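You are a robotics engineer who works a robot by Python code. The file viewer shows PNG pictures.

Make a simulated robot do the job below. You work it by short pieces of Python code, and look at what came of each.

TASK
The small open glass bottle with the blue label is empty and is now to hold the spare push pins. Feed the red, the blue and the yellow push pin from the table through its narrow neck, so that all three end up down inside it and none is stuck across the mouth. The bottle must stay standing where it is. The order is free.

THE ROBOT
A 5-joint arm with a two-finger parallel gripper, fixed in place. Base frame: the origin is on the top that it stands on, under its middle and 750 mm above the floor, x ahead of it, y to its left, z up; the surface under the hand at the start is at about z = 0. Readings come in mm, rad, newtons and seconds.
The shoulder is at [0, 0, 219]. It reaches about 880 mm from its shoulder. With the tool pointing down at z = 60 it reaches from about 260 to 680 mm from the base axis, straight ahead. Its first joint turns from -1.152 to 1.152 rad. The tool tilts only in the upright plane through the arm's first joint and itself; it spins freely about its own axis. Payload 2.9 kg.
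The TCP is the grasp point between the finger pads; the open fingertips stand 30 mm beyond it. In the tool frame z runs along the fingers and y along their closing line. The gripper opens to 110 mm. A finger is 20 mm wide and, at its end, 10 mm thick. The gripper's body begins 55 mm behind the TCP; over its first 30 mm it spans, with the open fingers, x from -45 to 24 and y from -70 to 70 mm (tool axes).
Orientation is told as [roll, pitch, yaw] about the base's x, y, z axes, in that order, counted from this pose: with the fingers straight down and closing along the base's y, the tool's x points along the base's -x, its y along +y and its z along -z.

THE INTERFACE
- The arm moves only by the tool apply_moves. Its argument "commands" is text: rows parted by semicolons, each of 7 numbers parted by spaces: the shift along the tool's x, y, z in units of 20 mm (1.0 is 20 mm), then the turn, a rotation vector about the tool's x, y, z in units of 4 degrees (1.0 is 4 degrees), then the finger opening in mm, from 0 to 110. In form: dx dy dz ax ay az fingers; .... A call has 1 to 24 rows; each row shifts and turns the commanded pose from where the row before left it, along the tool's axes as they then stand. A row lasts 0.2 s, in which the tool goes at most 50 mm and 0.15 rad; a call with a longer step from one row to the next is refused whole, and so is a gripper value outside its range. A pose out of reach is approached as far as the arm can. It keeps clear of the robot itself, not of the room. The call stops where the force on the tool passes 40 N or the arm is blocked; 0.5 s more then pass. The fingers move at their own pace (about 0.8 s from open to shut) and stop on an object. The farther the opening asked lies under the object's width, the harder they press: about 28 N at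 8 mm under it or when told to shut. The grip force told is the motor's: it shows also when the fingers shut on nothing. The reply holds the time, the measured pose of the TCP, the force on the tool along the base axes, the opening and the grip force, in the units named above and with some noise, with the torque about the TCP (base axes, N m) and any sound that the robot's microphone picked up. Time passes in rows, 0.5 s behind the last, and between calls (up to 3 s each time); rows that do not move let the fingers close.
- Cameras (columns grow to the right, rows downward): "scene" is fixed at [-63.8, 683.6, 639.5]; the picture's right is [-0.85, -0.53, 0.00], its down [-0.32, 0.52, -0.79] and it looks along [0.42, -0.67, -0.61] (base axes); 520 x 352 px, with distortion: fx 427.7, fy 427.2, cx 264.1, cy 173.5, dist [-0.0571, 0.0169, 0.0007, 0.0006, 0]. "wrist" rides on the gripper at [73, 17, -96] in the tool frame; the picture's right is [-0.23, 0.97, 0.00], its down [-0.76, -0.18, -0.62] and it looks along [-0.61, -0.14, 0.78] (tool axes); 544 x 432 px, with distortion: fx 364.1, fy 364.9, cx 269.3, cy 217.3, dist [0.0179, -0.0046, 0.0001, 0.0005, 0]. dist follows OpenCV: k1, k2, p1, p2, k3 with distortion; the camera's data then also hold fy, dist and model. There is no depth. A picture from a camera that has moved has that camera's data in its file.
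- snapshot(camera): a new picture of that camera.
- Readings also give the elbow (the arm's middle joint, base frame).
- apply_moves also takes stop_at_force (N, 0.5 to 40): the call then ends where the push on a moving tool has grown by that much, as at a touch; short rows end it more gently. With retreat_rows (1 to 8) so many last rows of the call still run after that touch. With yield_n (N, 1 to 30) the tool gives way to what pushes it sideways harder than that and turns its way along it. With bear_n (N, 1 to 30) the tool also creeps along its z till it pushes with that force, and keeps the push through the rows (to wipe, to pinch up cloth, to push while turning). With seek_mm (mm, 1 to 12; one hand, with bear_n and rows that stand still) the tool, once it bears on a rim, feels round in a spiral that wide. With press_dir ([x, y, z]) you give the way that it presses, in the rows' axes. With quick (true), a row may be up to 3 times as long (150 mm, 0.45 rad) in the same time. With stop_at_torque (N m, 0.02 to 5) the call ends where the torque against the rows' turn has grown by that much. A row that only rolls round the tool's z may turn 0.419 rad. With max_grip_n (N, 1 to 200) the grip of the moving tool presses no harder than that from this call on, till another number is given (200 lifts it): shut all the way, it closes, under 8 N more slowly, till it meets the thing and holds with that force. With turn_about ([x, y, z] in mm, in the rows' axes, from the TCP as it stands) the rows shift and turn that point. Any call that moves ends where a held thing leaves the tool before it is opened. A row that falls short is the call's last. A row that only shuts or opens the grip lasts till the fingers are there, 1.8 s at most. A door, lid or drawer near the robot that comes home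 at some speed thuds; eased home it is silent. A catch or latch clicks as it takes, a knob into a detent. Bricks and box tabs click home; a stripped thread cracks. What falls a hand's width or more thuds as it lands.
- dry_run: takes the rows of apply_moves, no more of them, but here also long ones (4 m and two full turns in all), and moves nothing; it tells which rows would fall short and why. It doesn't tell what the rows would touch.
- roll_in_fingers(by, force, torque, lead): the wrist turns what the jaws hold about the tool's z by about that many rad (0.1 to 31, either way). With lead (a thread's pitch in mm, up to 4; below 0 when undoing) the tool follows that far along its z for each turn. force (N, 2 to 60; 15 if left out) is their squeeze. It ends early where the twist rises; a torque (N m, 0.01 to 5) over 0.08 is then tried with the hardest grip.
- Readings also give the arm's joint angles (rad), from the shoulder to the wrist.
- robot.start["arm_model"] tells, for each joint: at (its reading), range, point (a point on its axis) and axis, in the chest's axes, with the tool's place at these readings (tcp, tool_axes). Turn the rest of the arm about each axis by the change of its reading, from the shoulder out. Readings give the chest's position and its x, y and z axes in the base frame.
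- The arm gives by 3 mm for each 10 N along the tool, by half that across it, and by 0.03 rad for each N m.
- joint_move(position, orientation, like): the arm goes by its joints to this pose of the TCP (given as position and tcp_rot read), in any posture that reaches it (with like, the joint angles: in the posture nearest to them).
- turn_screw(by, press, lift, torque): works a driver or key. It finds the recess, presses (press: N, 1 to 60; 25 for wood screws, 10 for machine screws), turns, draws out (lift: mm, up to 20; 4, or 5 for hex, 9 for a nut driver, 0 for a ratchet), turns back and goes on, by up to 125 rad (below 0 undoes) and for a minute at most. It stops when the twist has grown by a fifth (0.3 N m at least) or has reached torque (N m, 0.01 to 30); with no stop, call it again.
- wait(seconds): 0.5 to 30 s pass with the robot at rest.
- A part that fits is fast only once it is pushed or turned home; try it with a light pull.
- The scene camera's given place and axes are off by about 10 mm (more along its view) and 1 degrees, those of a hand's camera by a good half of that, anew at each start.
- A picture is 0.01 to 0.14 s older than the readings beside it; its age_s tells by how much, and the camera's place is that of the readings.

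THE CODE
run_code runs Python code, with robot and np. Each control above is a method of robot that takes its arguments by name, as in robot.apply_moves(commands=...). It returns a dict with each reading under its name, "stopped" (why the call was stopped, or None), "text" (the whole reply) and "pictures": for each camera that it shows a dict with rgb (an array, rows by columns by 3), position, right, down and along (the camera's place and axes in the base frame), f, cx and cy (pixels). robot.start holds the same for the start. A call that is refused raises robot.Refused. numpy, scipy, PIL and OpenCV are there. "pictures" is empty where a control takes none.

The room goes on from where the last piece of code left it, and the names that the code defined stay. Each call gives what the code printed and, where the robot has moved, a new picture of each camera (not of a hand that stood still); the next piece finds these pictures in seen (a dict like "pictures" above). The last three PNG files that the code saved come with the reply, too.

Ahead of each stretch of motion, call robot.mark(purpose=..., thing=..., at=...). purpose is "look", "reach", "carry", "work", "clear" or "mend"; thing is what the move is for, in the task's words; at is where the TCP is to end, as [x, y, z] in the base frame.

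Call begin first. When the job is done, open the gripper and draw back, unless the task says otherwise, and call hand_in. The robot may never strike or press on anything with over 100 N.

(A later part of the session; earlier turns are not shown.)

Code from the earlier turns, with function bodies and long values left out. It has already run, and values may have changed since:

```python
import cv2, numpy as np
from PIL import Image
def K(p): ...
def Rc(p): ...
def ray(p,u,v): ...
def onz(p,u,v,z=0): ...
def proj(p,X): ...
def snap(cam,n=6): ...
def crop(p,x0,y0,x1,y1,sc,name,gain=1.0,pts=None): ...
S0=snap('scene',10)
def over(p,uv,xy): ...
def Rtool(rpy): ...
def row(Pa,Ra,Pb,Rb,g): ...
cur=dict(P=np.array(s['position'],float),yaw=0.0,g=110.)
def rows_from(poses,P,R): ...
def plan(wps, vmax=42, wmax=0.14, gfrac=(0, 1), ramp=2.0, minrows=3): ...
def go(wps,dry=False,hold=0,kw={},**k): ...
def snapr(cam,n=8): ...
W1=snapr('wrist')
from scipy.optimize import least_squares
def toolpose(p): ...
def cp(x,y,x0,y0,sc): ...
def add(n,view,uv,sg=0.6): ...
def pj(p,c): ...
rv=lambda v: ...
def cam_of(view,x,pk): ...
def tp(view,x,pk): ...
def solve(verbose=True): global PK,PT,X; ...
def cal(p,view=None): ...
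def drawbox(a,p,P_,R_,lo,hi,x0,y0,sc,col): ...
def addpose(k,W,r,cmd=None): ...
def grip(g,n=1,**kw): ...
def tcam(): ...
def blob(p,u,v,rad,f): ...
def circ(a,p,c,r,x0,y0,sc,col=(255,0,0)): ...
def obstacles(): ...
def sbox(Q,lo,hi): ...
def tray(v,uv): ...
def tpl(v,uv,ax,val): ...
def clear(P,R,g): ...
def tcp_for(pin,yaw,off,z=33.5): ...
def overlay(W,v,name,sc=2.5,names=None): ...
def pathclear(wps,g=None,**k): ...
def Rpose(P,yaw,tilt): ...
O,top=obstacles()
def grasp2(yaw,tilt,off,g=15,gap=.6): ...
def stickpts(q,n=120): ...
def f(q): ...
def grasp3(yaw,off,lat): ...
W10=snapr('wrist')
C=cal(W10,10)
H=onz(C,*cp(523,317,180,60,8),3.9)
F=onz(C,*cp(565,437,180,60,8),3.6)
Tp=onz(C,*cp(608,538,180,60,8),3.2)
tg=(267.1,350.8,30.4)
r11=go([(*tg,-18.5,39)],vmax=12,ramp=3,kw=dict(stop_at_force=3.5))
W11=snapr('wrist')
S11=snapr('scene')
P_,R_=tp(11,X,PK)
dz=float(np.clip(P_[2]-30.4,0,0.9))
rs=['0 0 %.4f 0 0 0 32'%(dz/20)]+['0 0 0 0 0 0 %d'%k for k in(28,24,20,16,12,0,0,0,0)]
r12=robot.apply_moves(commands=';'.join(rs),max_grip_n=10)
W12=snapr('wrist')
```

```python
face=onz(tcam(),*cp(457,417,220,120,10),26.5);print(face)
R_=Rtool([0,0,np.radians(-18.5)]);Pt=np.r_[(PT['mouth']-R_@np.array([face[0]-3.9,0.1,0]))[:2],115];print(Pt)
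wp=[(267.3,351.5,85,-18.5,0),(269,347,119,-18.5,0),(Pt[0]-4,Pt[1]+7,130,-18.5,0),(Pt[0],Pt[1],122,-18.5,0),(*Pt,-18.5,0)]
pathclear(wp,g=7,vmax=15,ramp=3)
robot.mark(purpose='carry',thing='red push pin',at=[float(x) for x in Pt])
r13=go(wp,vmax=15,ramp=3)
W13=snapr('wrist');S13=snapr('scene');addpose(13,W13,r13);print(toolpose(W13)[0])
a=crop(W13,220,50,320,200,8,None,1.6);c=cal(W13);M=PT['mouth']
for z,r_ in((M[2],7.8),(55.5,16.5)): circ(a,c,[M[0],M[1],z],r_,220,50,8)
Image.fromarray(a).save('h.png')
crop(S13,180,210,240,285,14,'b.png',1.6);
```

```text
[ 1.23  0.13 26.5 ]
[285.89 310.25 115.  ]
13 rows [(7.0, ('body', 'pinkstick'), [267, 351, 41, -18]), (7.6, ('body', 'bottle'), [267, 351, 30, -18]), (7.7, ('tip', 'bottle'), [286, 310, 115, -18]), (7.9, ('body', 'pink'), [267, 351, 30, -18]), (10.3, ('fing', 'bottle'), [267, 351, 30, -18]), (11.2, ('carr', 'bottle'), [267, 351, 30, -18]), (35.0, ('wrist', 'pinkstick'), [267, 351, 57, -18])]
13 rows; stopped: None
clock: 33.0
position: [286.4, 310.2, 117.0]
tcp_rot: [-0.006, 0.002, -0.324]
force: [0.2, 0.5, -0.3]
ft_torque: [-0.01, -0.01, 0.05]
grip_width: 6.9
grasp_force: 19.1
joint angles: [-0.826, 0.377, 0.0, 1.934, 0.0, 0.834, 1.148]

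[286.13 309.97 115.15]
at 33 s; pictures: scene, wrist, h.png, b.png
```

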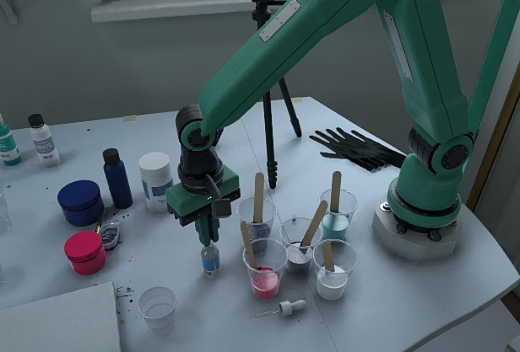

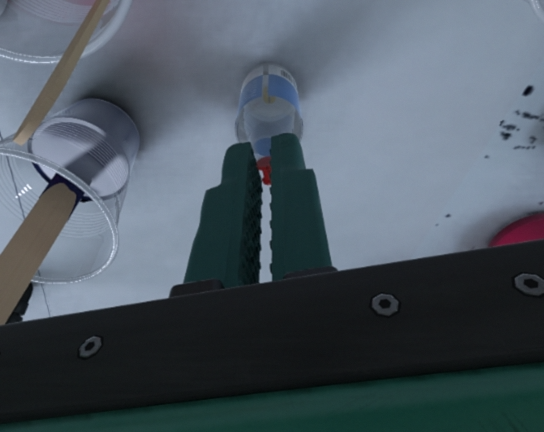

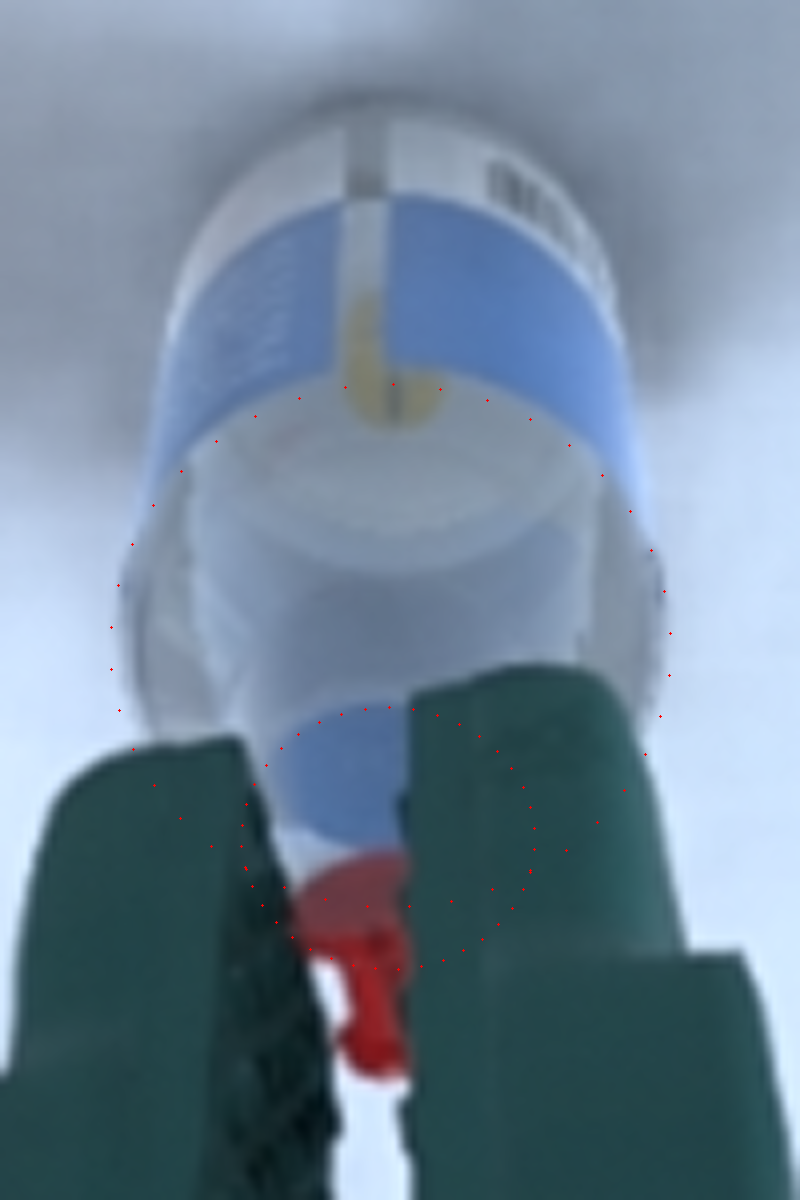

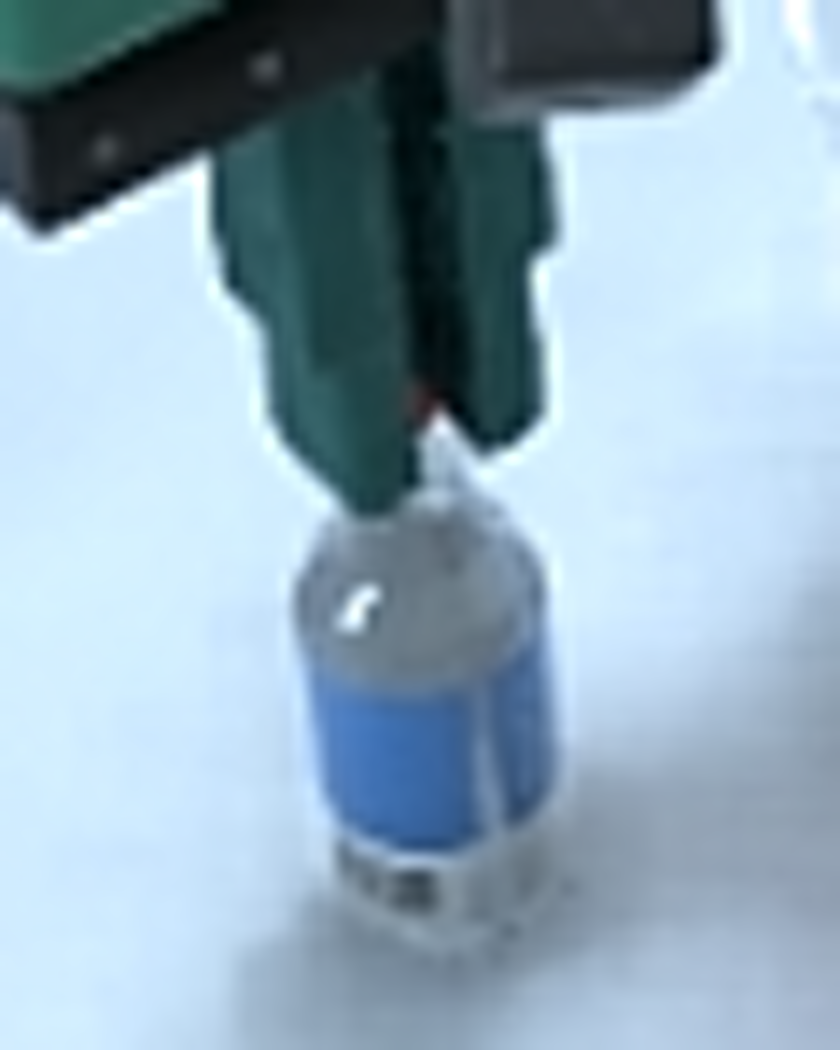

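```python
uv=proj(cal(W13),PT['mouth'])[0]+[1/8,-8/8];add('mouth',13,uv,.5)
solve(False);P_,R_=tp(13,X,PK);print(P_,PT['mouth'],'mouth in tool',R_.T@(PT['mouth']-P_))
a=crop(W13,240,140,290,200,16,None,1.8);T=tcam()
for x,r_,z in((1.3,3.9,26.5),(-8,3.55,26.9)):
    U=proj(T,[[x,.1+r_*np.cos(t),z+r_*np.sin(t)] for t in np.linspace(0,6.28,30)])
    for q in(U-[240,140]+.5)*16-.5: cv2.circle(a,(int(q[0]),int(q[1])),2,(255,255,0),-1)
b=crop(S13,190,225,230,265,24,None,1.6);SC=cal(S0,'s')
drawbox(b,SC,P_,R_,(-9.6,4.2,10),(9.6,13.5,29.8),190,225,24,(255,255,0));drawbox(b,SC,P_,R_,(-9.6,-13.5,10),(9.6,-4.2,29.8),190,225,24,(255,255,0));circ(b,SC,PT['mouth'],8.7,190,225,24)
Image.fromarray(np.hstack([a,b])).save('i.png')
```

```text
[286.17 310.01 115.77] [288.41 309.5   77.11] mouth in tool [-2.31  0.39 38.66]
at 33 s; pictures: i.png
```

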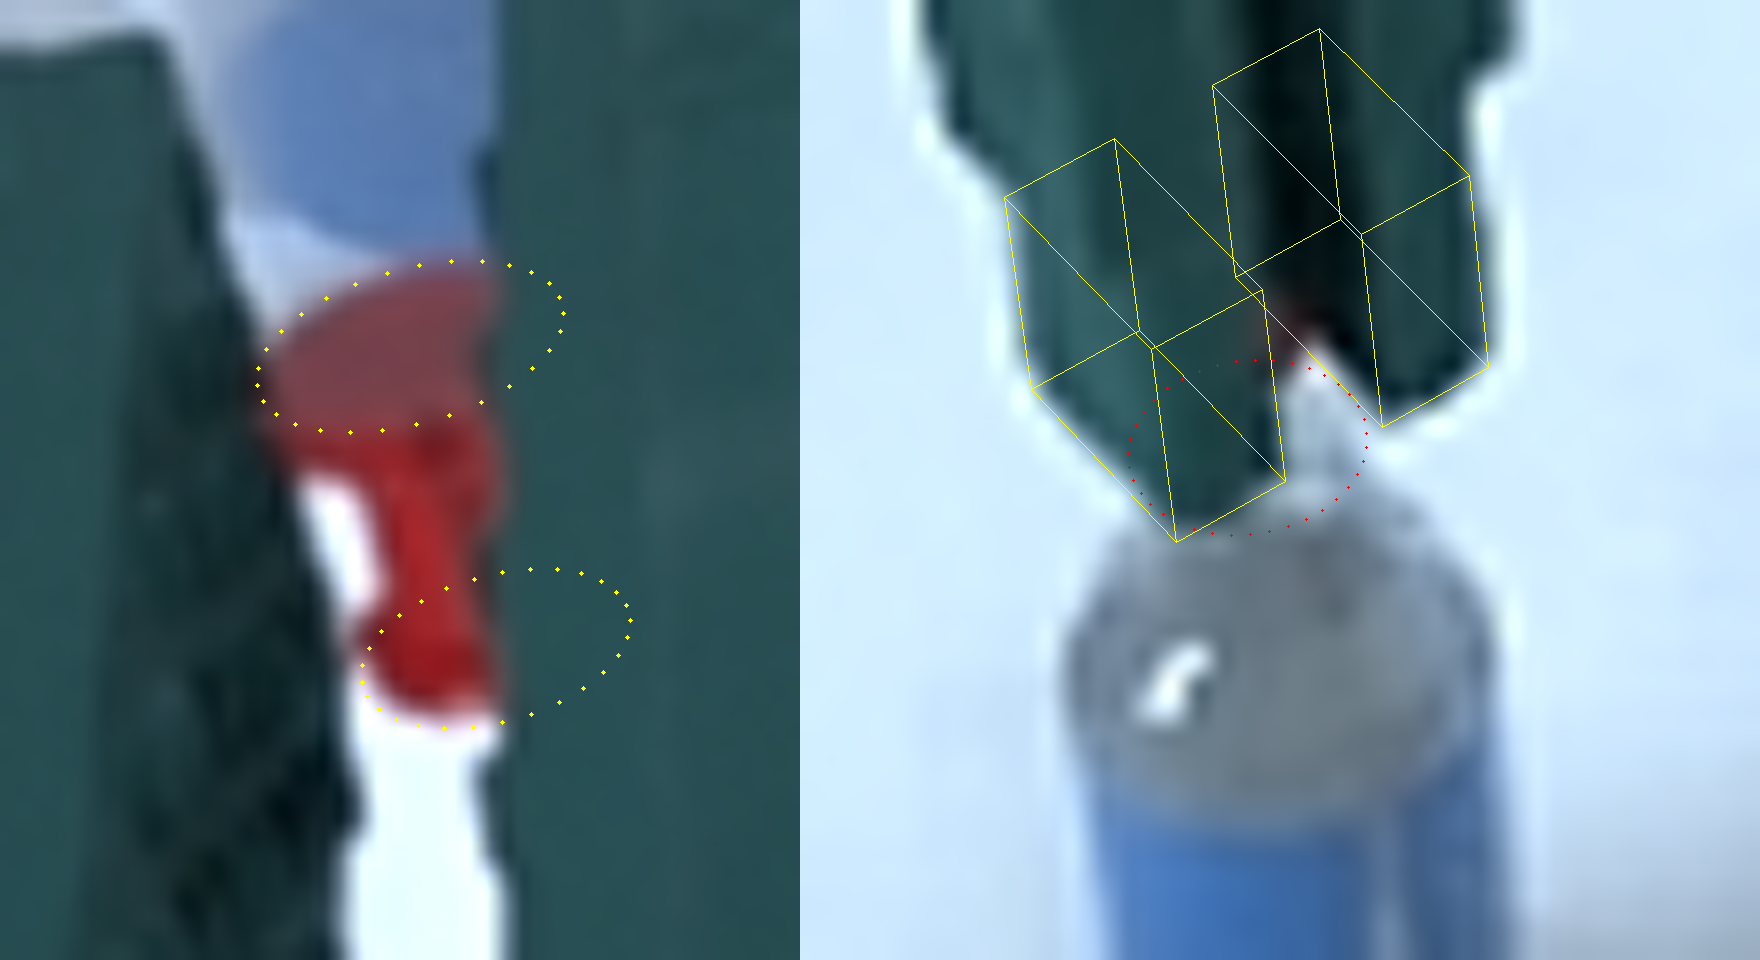

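```python
tg=(285.9,310.4,108.7)
robot.mark(purpose='carry',thing='red push pin',at=list(tg))
r14=go([(*tg,-18.5,0)],vmax=5,kw=dict(stop_at_force=3))
W14=snapr('wrist');addpose(14,W14,r14);print(toolpose(W14)[0])
a=crop(W14,220,80,320,200,10,None,1.6);T=tcam()
for z,r_ in((31.8,7.8),(31.8+23,16.5)): circ(a,T,[-2.5,.1,z],r_,220,80,10)
Image.fromarray(a).save('j.png')
```

```text
4 rows; stopped: None
clock: 34.1
position: [286.6, 311.0, 110.4]
tcp_rot: [-0.004, 0.002, -0.324]
force: [-0.4, 0.5, -0.2]
ft_torque: [0.0, 0.03, 0.01]
grip_width: 6.9
grasp_force: 19.6
joint angles: [-0.826, 0.387, 0.0, 1.939, 0.0, 0.819, 1.148]

[286.24 309.94 108.43]
at 34 s; pictures: scene, wrist, j.png
```

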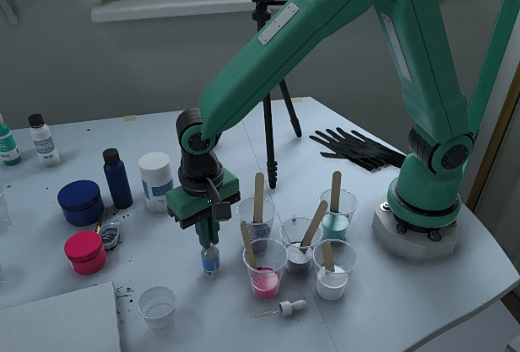

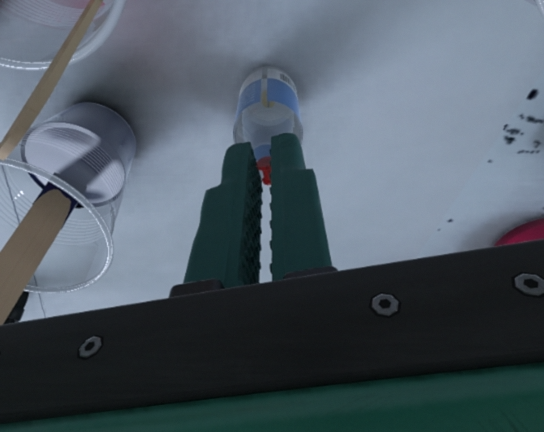

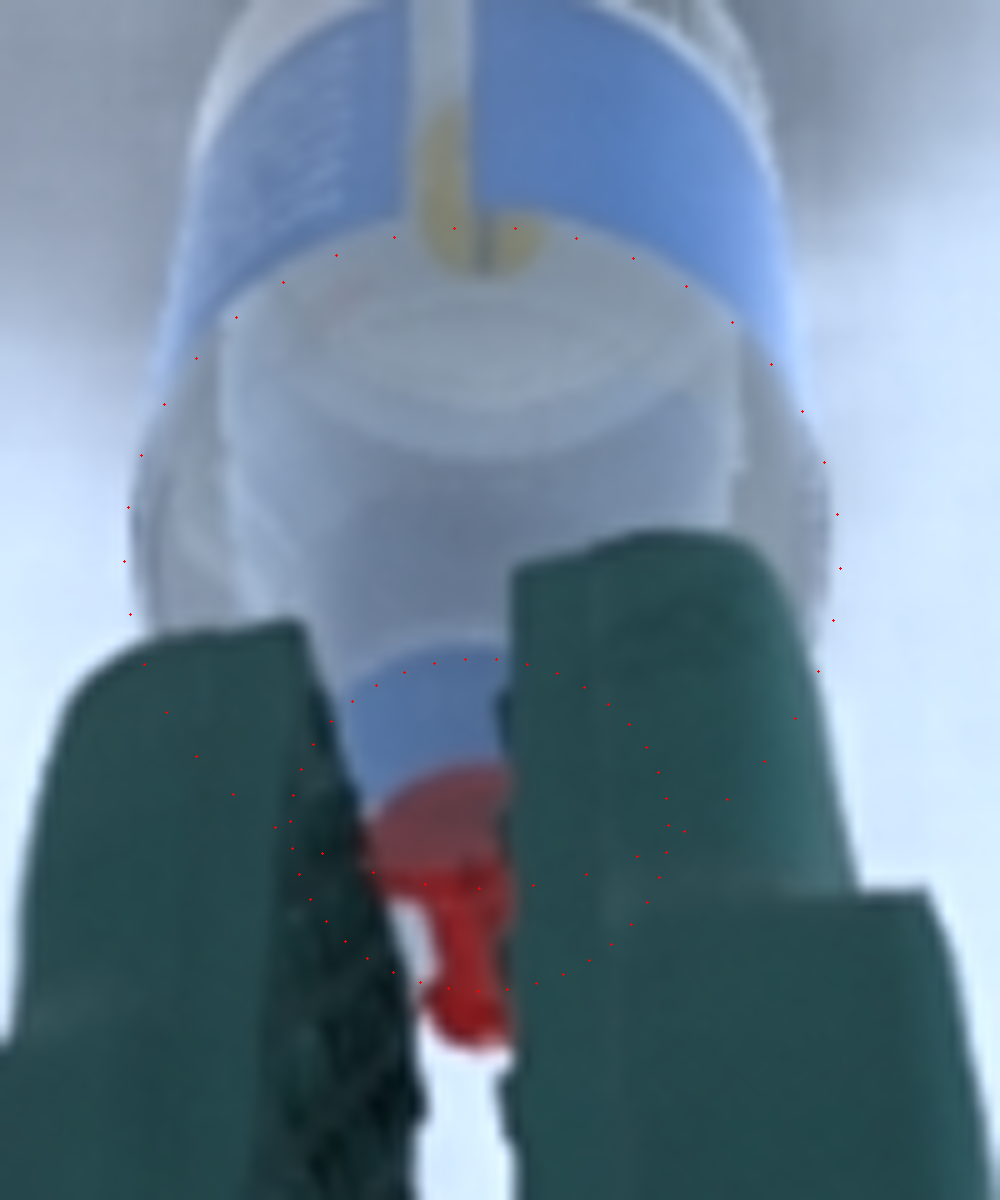

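```python
R_=Rtool([0,0,np.radians(-18.5)]);d=np.array([.6,0,.8]);cur['P']=cur['P']+R_@d
robot.mark(purpose='clear',thing='red push pin',at=[float(x) for x in cur['P']])
r15=robot.apply_moves(commands='%.4f 0 %.4f 0 0 0 0;0 0 0 0 0 0 0;0 0 0 0 0 0 17'%(d[0]/20,d[2]/20));cur['g']=17
print(r15['text'])
W15=snapr('wrist');S15=snapr('scene')
crop(W15,220,50,320,200,8,'a.png',1.6);crop(S15,180,210,240,285,14,'b.png',1.6);
```

```text
clock: 35.0
position: [285.9, 310.6, 108.7]
tcp_rot: [-0.004, 0.002, -0.324]
force: [-1.0, -0.4, 0.4]
mean force: [-0.04, 0.08, 0.07]
ft_torque: [-0.01, 0.01, 0.01]
grip_width: 17.0
grasp_force: 0.0
joint angles: [-0.827, 0.389, 0.0, 1.943, 0.0, 0.813, 1.148]
elbow: [105.7, 115.5, 519.6]
joints allow a turn about the tool's z of: [1.745, -4.014]
chest position: [0.9, -0.7, 220.5]
chest axes: [[1.0, 0.0, 0.0], [0.0, 1.0, 0.0], [0.0, 0.0, 1.0]]
at 35 s; pictures: scene, wrist, a.png, b.png
```

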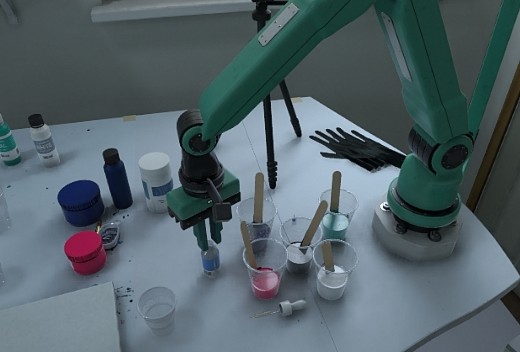

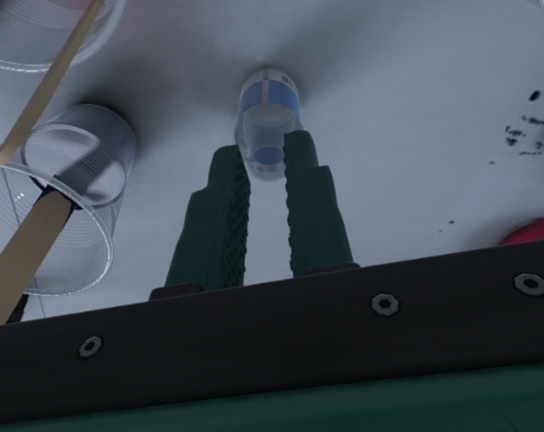

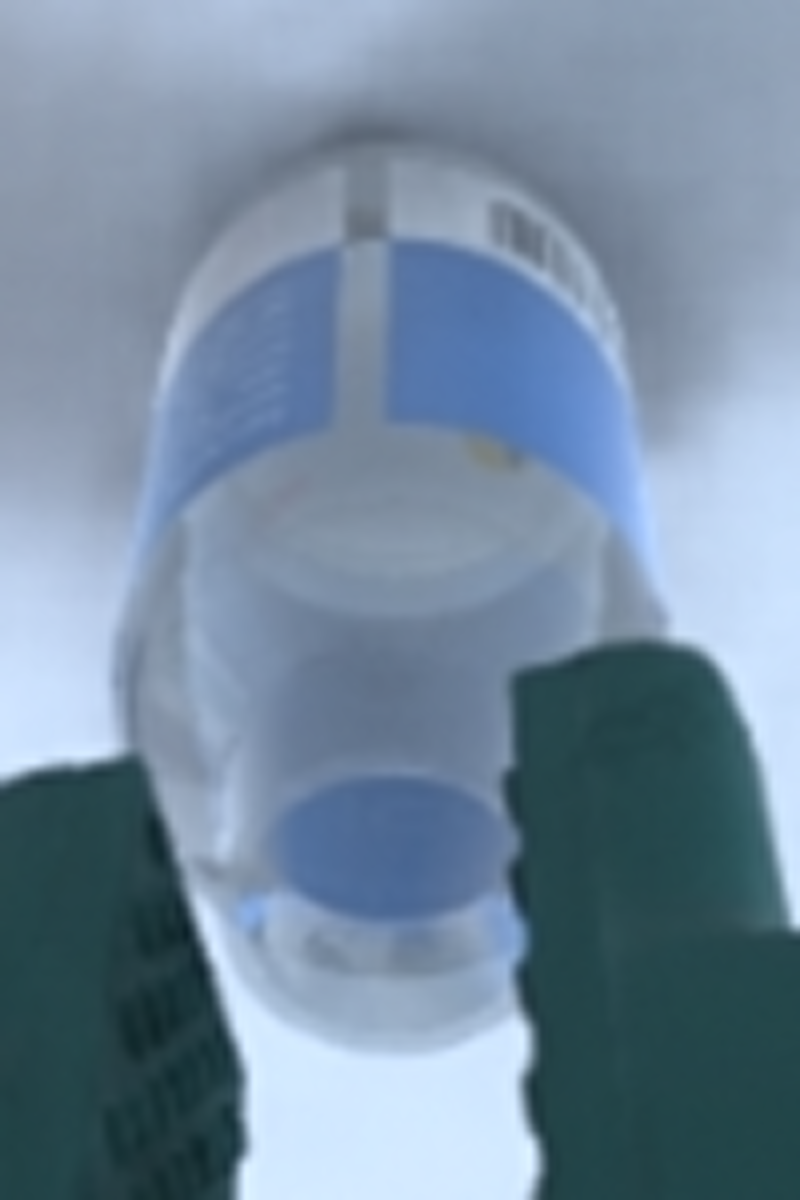

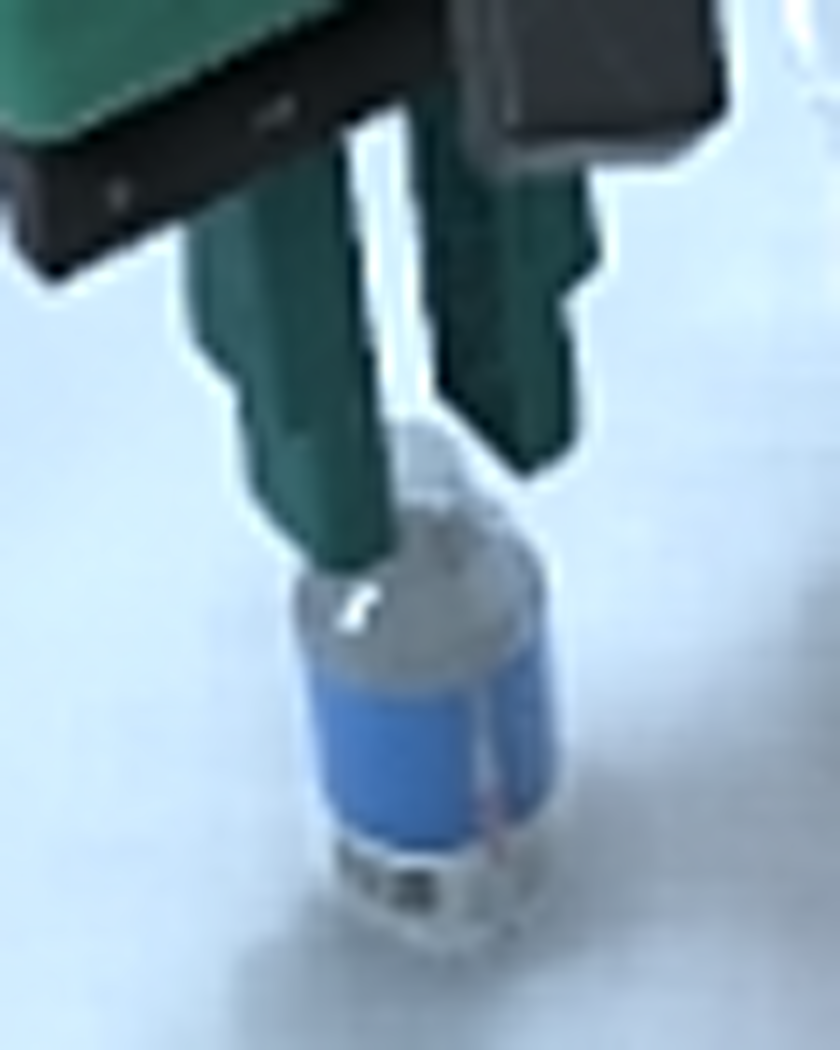

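```python
addpose(15,W15,r15);add('mouth',15,cp(392,908,220,50,8),.5);solve(False);print(PT['mouth'],PT['blue']);SC=cal(S0,'s')
a=crop(W13,0,170,100,330,6,None,1.5);b=crop(W10,0,230,60,326,10,None,1.5);c=crop(W1,315,228,360,276,10,None,1.5);d=crop(S0,248,168,272,228,16,None,1.5)
c=np.vstack([c,np.zeros_like(c)])
Image.fromarray(np.hstack([a,b,c,d])).save('k.png');print(a.shape,b.shape,c.shape,d.shape)
```

```text
[288.42 309.7   77.2 ] [227.4  107.58   5.2 ]
(960, 600, 3) (960, 600, 3) (960, 450, 3) (960, 384, 3)
at 35 s; pictures: none, as the robot has not moved
```

View /workdir/runs/start0/k.png

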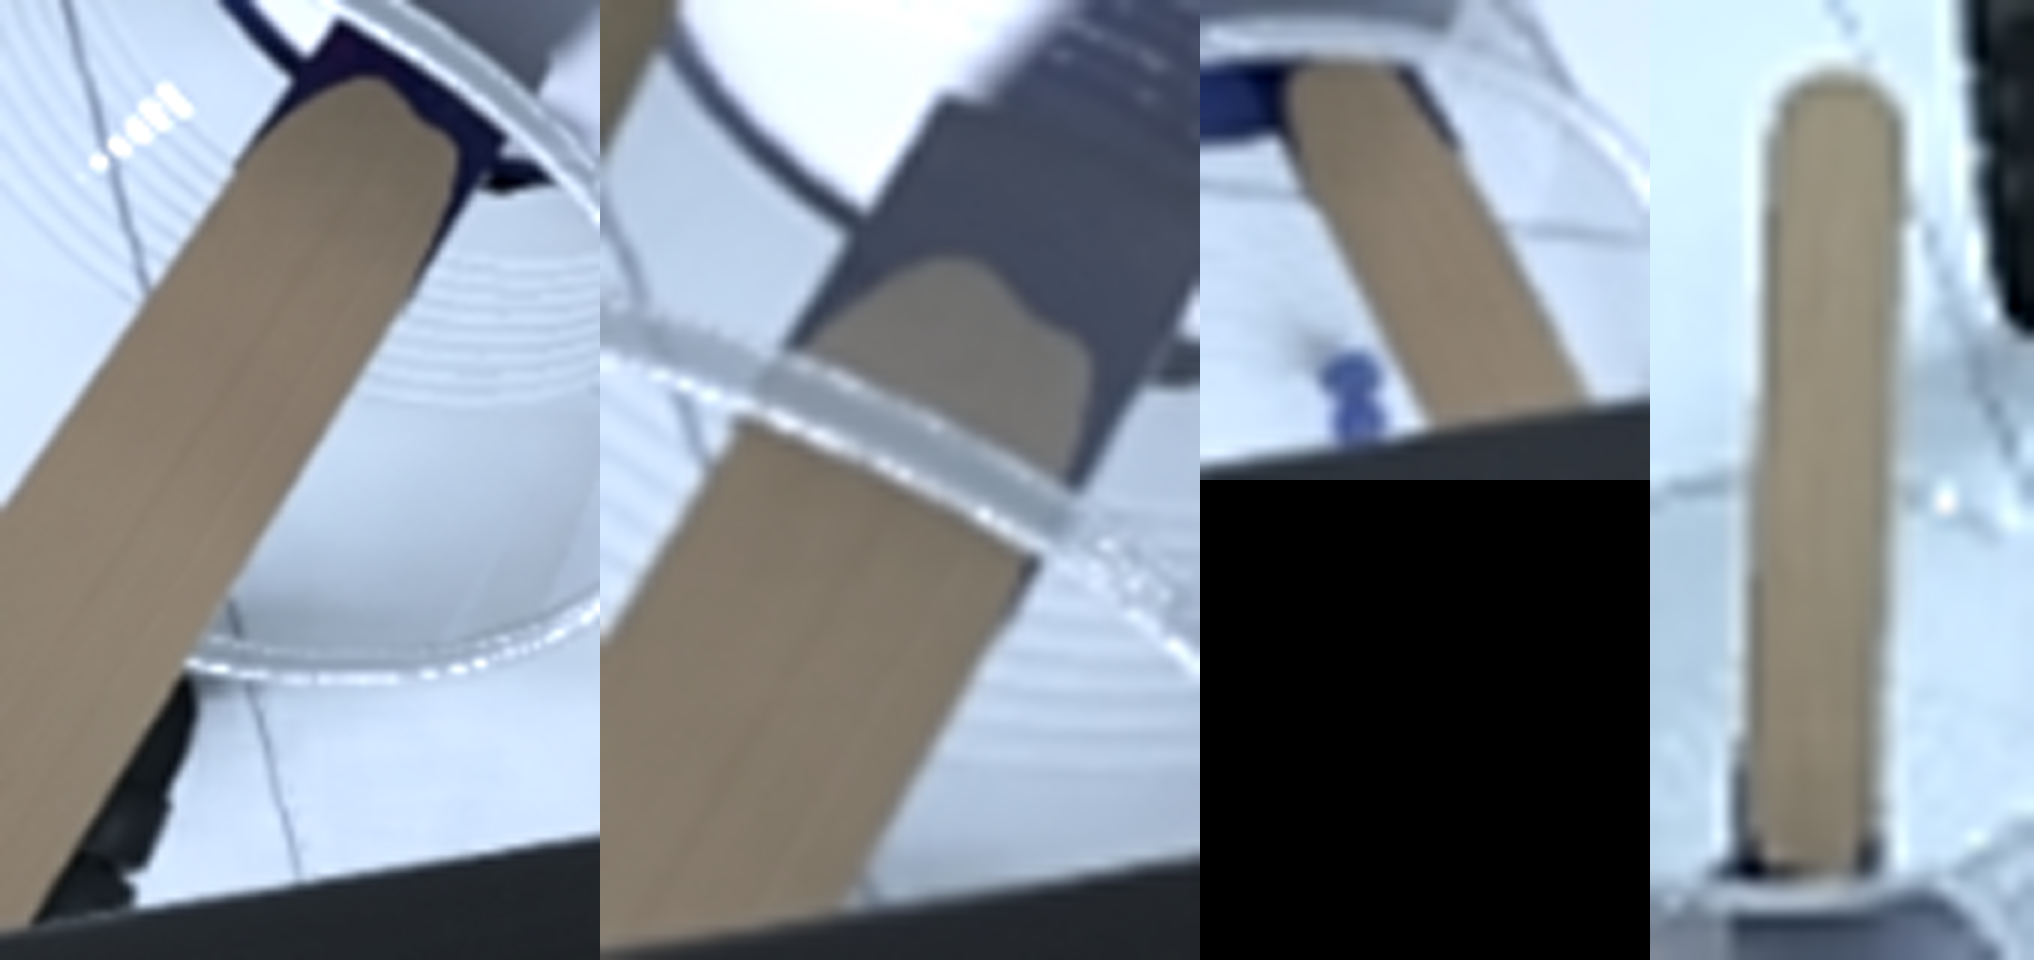

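```python
E=[(13,[cp(x,y,0,170,6) for x,y in((235,168),(130,322),(5,505),(415,290),(260,545),(130,755),(35,912))]),
   (10,[cp(x-600,y,0,230,10) for x,y in((790,340),(700,478),(605,635),(1040,565),(940,740),(855,885))]),
   (1,[cp(x-1200,y,315,228,10) for x,y in((1305,180),(1428,420),(1465,160),(1590,395))]),
   ('s',[cp(x-1650,y,248,168,16) for x,y in((1838,68),(1768,150),(1905,150),(1758,420),(1895,420),(1748,700),(1883,700))])]
o=least_squares(f,[273,168,140,.08,-0.18,0.45,8.3],diff_step=1e-3,x_scale=[1,1,1,.01,.01,.05,.3]);print(o.x,np.abs(o.fun).max())
O['greystick']=stickpts(o.x,45)
for yaw in(-144,-141,-138,-135):
    for off in(0,-2,-4):
        P_,R_=tcp_for('blue',yaw,off,31);best={}
        for z in(0,10,20,30,45,60):
            for d,a,b in clear(P_+[0,0,z],R_,17)[:5]: best[(a,b)]=min(d,best.get((a,b),99))
        print(yaw,off,sorted([(v,k) for k,v in best.items()])[:4])
wp=[(290,300,150,-32,17),(290,240,200,-70,17),(262,160,212,-110,17),(231,110,165,-141,17)]
pathclear(wp,vmax=35);go(wp,dry=True,vmax=35)
```

```text
[277.09 161.57 132.96   0.17  -0.35   0.51   8.35] 0.8709516593664123
-144 0 [(8.3, ('motor', 'teal')), (14.5, ('cam', 'greystick')), (15.3, ('body', 'teal')), (17.8, ('body', 'grey'))]
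-144 -2 [(9.6, ('motor', 'teal')), (14.3, ('cam', 'greystick')), (15.9, ('body', 'grey')), (17.3, ('body', 'teal'))]
-144 -4 [(11.1, ('motor', 'teal')), (13.9, ('body', 'grey')), (14.2, ('cam', 'greystick')), (19.3, ('body', 'teal'))]
-141 0 [(9.8, ('motor', 'teal')), (10.9, ('cam', 'greystick')), (12.8, ('body', 'teal')), (16.9, ('rod', 'greystick'))]
-141 -2 [(10.6, ('cam', 'greystick')), (10.9, ('motor', 'teal')), (14.8, ('body', 'teal')), (16.4, ('rod', 'greystick'))]
-141 -4 [(10.4, ('cam', 'greystick')), (12.1, ('motor', 'teal')), (15.9, ('rod', 'greystick')), (16.6, ('body', 'grey'))]
-138 0 [(7.3, ('cam', 'greystick')), (10.1, ('body', 'teal')), (11.0, ('motor', 'teal')), (13.3, ('rod', 'greystick'))]
-138 -2 [(6.9, ('cam', 'greystick')), (12.1, ('body', 'teal')), (12.3, ('motor', 'teal')), (12.9, ('rod', 'greystick'))]
-138 -4 [(6.6, ('cam', 'greystick')), (12.4, ('rod', 'greystick')), (13.5, ('motor', 'teal')), (14.1, ('body', 'teal'))]
-135 0 [(3.6, ('cam', 'greystick')), (7.4, ('body', 'teal')), (9.7, ('rod', 'greystick')), (12.6, ('motor', 'teal'))]
-135 -2 [(3.1, ('cam', 'greystick')), (9.2, ('rod', 'greystick')), (9.3, ('body', 'teal')), (13.6, ('motor', 'teal'))]
-135 -4 [(2.7, ('cam', 'greystick')), (8.7, ('rod', 'greystick')), (11.3, ('body', 'teal')), (14.8, ('motor', 'teal'))]
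18 rows [(0.6, ('tip', 'bottle'), [285, 311, 108, -18]), (28.6, ('fing', 'bottle'), [285, 311, 108, -18]), (29.3, ('body', 'pinkstick'), [285, 311, 108, -18]), (35.0, ('tip', 'greystick'), [250, 139, 199, -122]), (39.8, ('carr', 'pinkstick'), [285, 311, 108, -18]), (41.6, ('fing', 'pinkstick'), [289, 298, 149, -33]), (43.6, ('tip', 'pinkstick'), [290, 288, 168, -42])]
18 every row is in reach
at 35 s; pictures: scene, wrist
```

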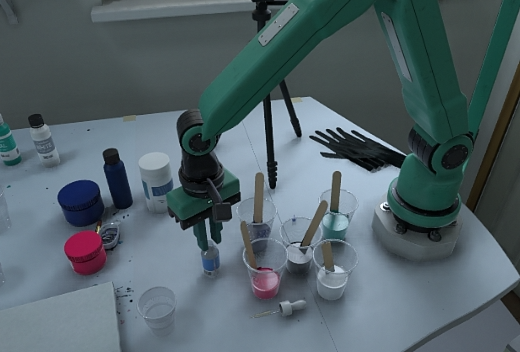

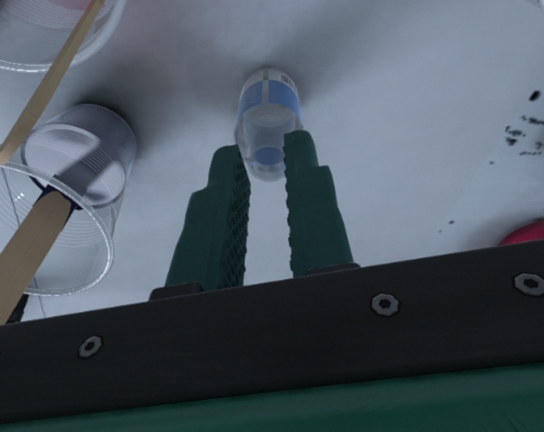

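```python
wp=[(286,308,135,-24,17),(286,262,182,-62,17),(262,170,198,-105,17),(231,112,165,-134,17),(227.4,107.6,125,-142,17)]
pathclear(wp,vmax=38)
robot.mark(purpose='reach',thing='blue push pin',at=[227.4,107.6,125])
r16=go(wp,vmax=38)
W16=snapr('wrist');S16=snapr('scene');addpose(16,W16,r16);print(toolpose(W16)[0])
overlay(W16,16,'a.png');crop(W16,240,60,295,115,18,'b.png',1.4,pts=proj(cal(W16),PT['blue'])) if False else None
```

```text
18 rows [(0.6, ('tip', 'bottle'), [285, 311, 108, -18]), (23.1, ('tip', 'greystick'), [254, 153, 193, -112]), (28.6, ('fing', 'bottle'), [285, 311, 108, -18]), (29.3, ('body', 'pinkstick'), [285, 311, 108, -18]), (34.0, ('tip', 'teal'), [227, 108, 125, -142]), (38.0, ('fing', 'pinkstick'), [286, 298, 154, -35]), (39.3, ('tip', 'pinkstick'), [286, 288, 167, -44])]
18 rows; stopped: None
clock: 39.2
position: [226.8, 108.2, 126.6]
tcp_rot: [0.0, 0.002, -2.484]
force: [-0.8, -0.2, 0.3]
ft_torque: [0.01, 0.02, -0.02]
grip_width: 17.0
grasp_force: 0.0
joint angles: [-0.445, -0.08, 0.0, 2.489, 0.0, 0.731, 2.927]

[226.91 107.24 125.87]
Traceback (most recent call last):
  File "code23", line 3, in overlay
    c=cal(W,v);a=crop(W,0,0,W['rgb'].shape[1],W['rgb'].shape[0],sc,None,1.3)
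  File "code7", line 63, in cal
    if view is not None: C,R=cam_of(view,X,PK)
                             ~~~~~~^^^^^^^^^^^
  File "code7", line 32, in cam_of
    P,R=tp(view,x,pk); return P+R@(tmount+x[0:3]),R@Rmount@rv(x[3:6])
        ~~^^^^^^^^^^^
  File "code7", line 34, in tp
    i=14+6*pk.index(view); P,R=poses[view]; return P+x[i:i+3],rv(x[i+3:i+6])@R
           ~~~~~~~~^^^^^^
ValueError: 16 is not in list
at 39 s; pictures: scene, wrist
```

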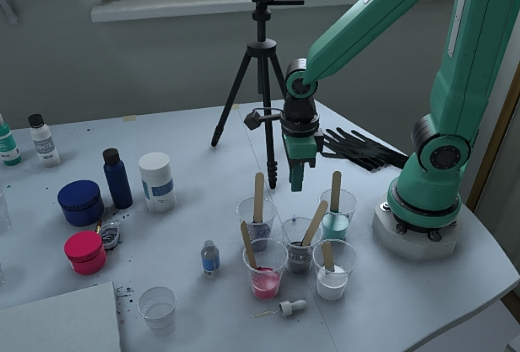

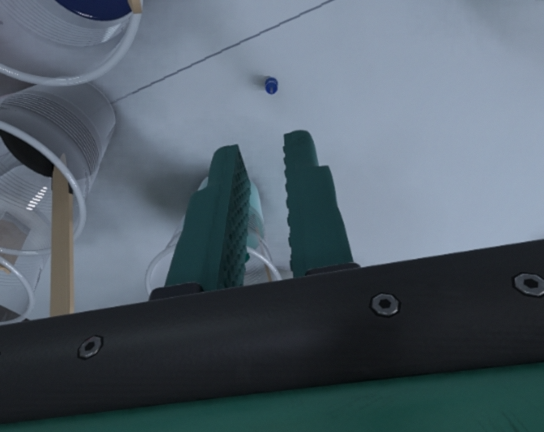

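```python
uv=blob(W16,271,85,14,lambda a:-(a[...,0]+a[...,1])/a[...,2]);print(uv)
add('blue',16,uv,.4);solve()
P_,R_=tp(16,X,PK);print(P_,R_.T@(PT['blue']-P_))
overlay(W16,16,'l.png');crop(W16,250,65,295,110,20,'m.png',1.6,pts=[uv]);crop(S16,230,90,370,260,6,'n.png',1.5);
```

```text
(np.float64(270.8457322099298), np.float64(85.30544794648229))
cost 18.063400871302193 wrist [-1.65  1.43 -3.96 -0.08 -0.13  0.04] [0.32 0.38 0.42 0.13 0.13 0.07] scene [-6.69 13.81 -7.35 -0.06 -0.24 -0.37] pad [-0.1 -0.4]
blue [227.18 105.73   4.9 ] [0.53 0.54 0.55]
droptip [170.06 360.21  12.31] [0.85 0.41 1.03]
jar [494.91 219.17 120.82] [1.16 0.99 1.59]
mouth [288.42 309.67  77.29] [0.2  0.27 0.6 ]
pinkrim [183.03 288.76  89.96] [0.83 1.06 1.38]
pinkstick [225.91 289.87 148.32] [1.15 1.54 1.79]
red [251.55 346.16   5.06] [0.29 0.29 0.48]
red2 [264.99 340.01   3.71] [0.27 0.28 0.28]
tapeA [845.94  10.55  -0.17] [2.59 1.83 0.97]
tapeB [819.03 -13.47   0.03] [2.48 1.83 0.97]
tapeC [ 602.28 -233.22   -0.14] [1.73 2.15 0.98]
yel [278.21 375.78   5.25] [0.32 0.34 0.55]
[('p1', array([ 0.2,  1.6, -0.4]))]
[227.02 107.86 125.8 ] [ -1.52   1.86 120.9 ]
at 39 s; pictures: l.png, m.png, n.png
```

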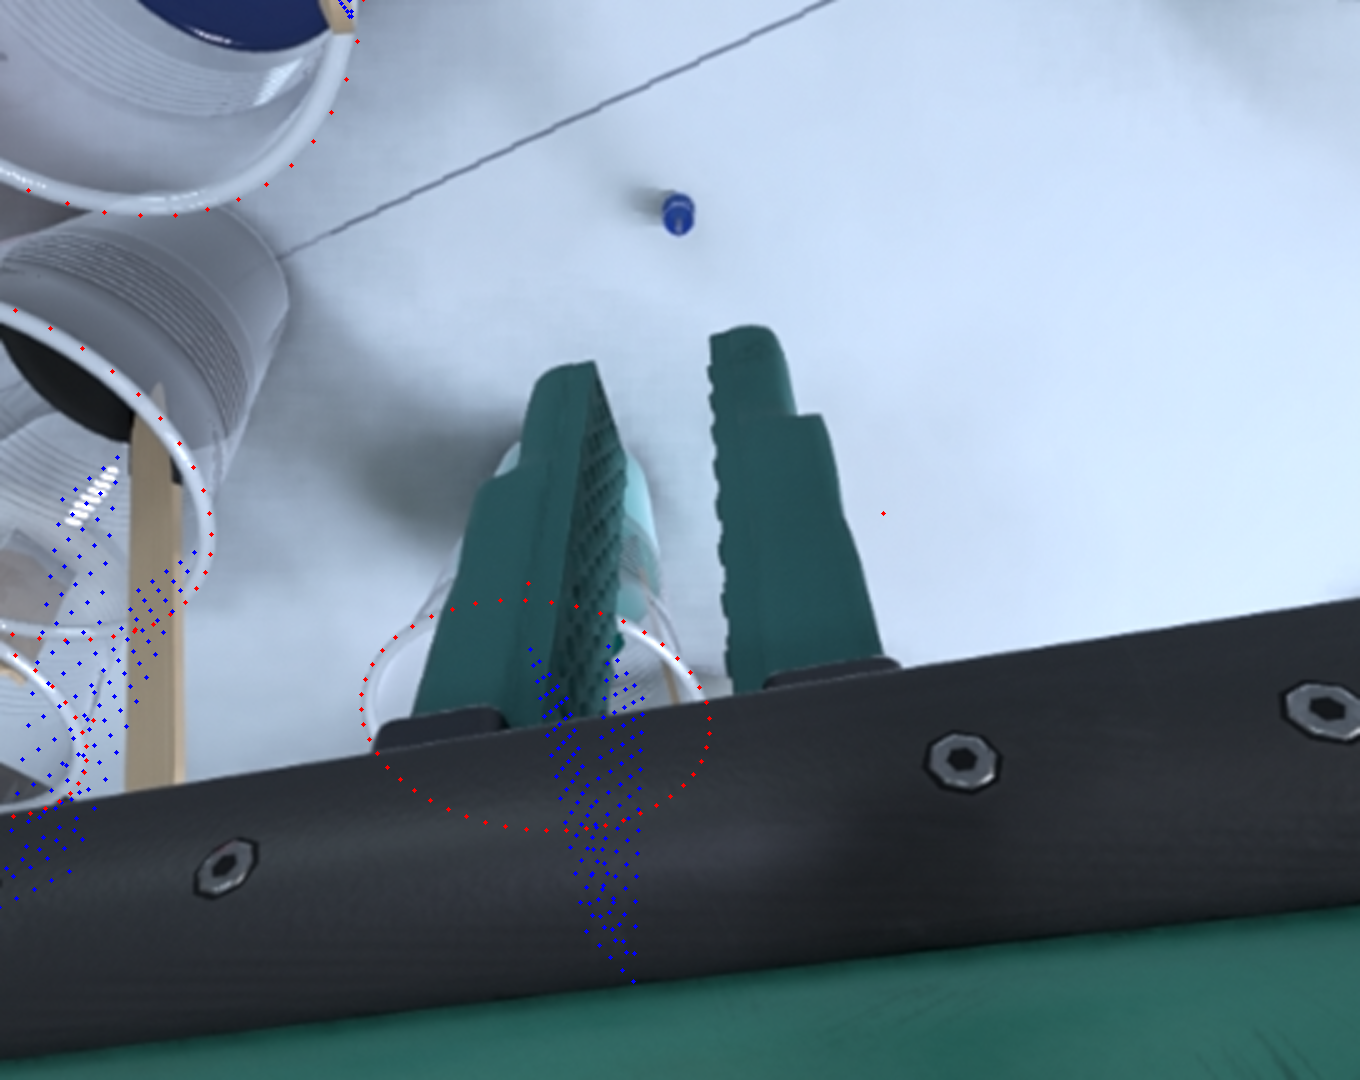

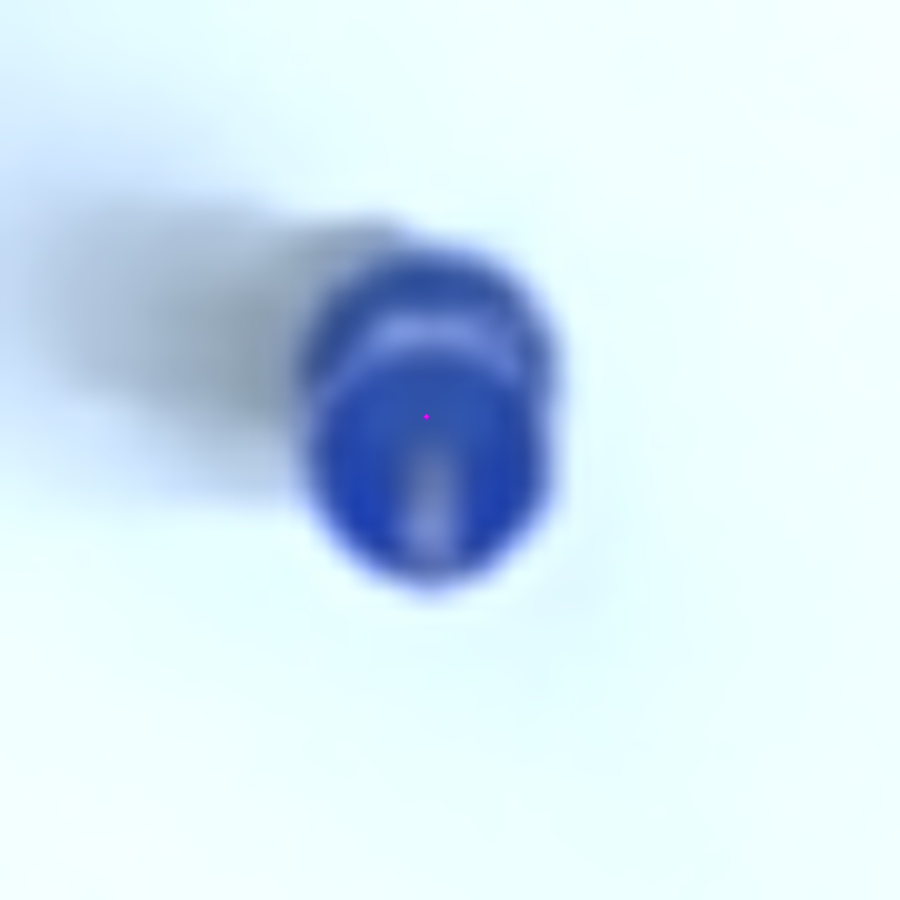

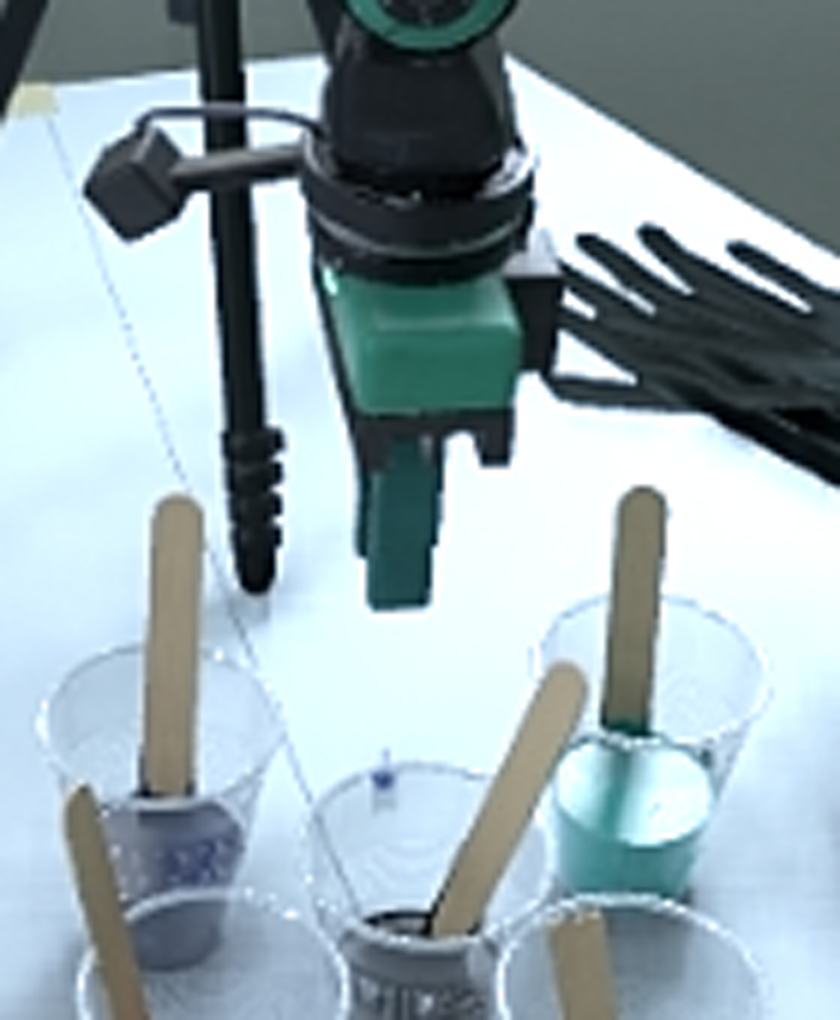

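```python
C=cal(W16,16);SC=cal(S0,'s')
for n,l,t,b in(('teal',((640,575),(677,705)),(786,76),(765,365)),('silver',((155,470),(156,785)),(700,283),(555,605))):
    o1,d1=ray(C,*cp(*l[0],0,0,2.5));_,d2=ray(C,*cp(*l[1],0,0,2.5));nn=np.cross(d1,d2)
    pp=[]
    for q in(t,b):
        o,d=ray(SC,*cp(*q,225,160,7));pp.append(o+d*((o1-o)@nn)/(d@nn))
    print(n,pp);w=SC['right']
    O[n+'stick']=np.array([pp[1]+(pp[0]-pp[1])*s_+w*k for s_ in np.linspace(0,1,20) for k in(-9,-4.5,0,4.5,9)])
tg=(228.0,106.1,30.0)
wp=[(228.0,106.1,100,-142,17),(*tg,-142,17)]
pathclear(wp,vmax=14,ramp=3);go(wp,dry=True,vmax=14,ramp=3)
```

```text
teal [array([160.07,  65.05, 133.33]), array([148.96,  80.81,  42.74])]
silver [array([140.52, 160.55, 137.1 ]), array([154.56, 200.14,  47.44])]
10 rows [(10.1, ('motor', 'teal'), [228, 106, 37, -142]), (13.2, ('body', 'teal'), [228, 106, 37, -142]), (13.6, ('cam', 'greystick'), [228, 106, 37, -142]), (19.6, ('rod', 'greystick'), [228, 106, 32, -142]), (20.3, ('body', 'grey'), [228, 106, 37, -142]), (24.6, ('motor', 'tealstick'), [228, 106, 53, -142]), (30.9, ('carr', 'teal'), [228, 106, 62, -142])]
10 every row is in reach
at 39 s; pictures: scene, wrist
```

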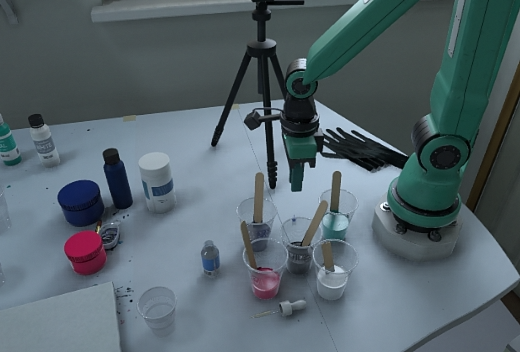

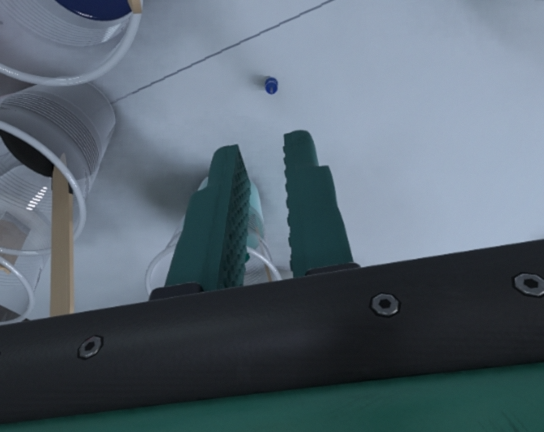

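```python
robot.mark(purpose='reach',thing='blue push pin',at=list(tg))
r17=go(wp,vmax=14,ramp=3,hold=1)
W17=snapr('wrist');addpose(17,W17,r17);print(toolpose(W17)[0])
crop(W17,220,110,320,210,10,'o.png',1.7,pts=proj(tcam(),[[0,0,29.7],[0,0,21],[0,0,12.2]]));
```

```text
11 rows; stopped: None
clock: 41.7
position: [228.8, 106.5, 31.1]
tcp_rot: [0.0, 0.005, -2.482]
force: [-0.3, -1.2, -0.3]
ft_torque: [-0.02, 0.02, -0.01]
grip_width: 17.0
grasp_force: 0.1
joint angles: [-0.438, 0.243, 0.0, 2.559, 0.0, 0.339, 2.92]

[226.38 104.51  29.8 ]
at 42 s; pictures: scene, wrist, o.png
```

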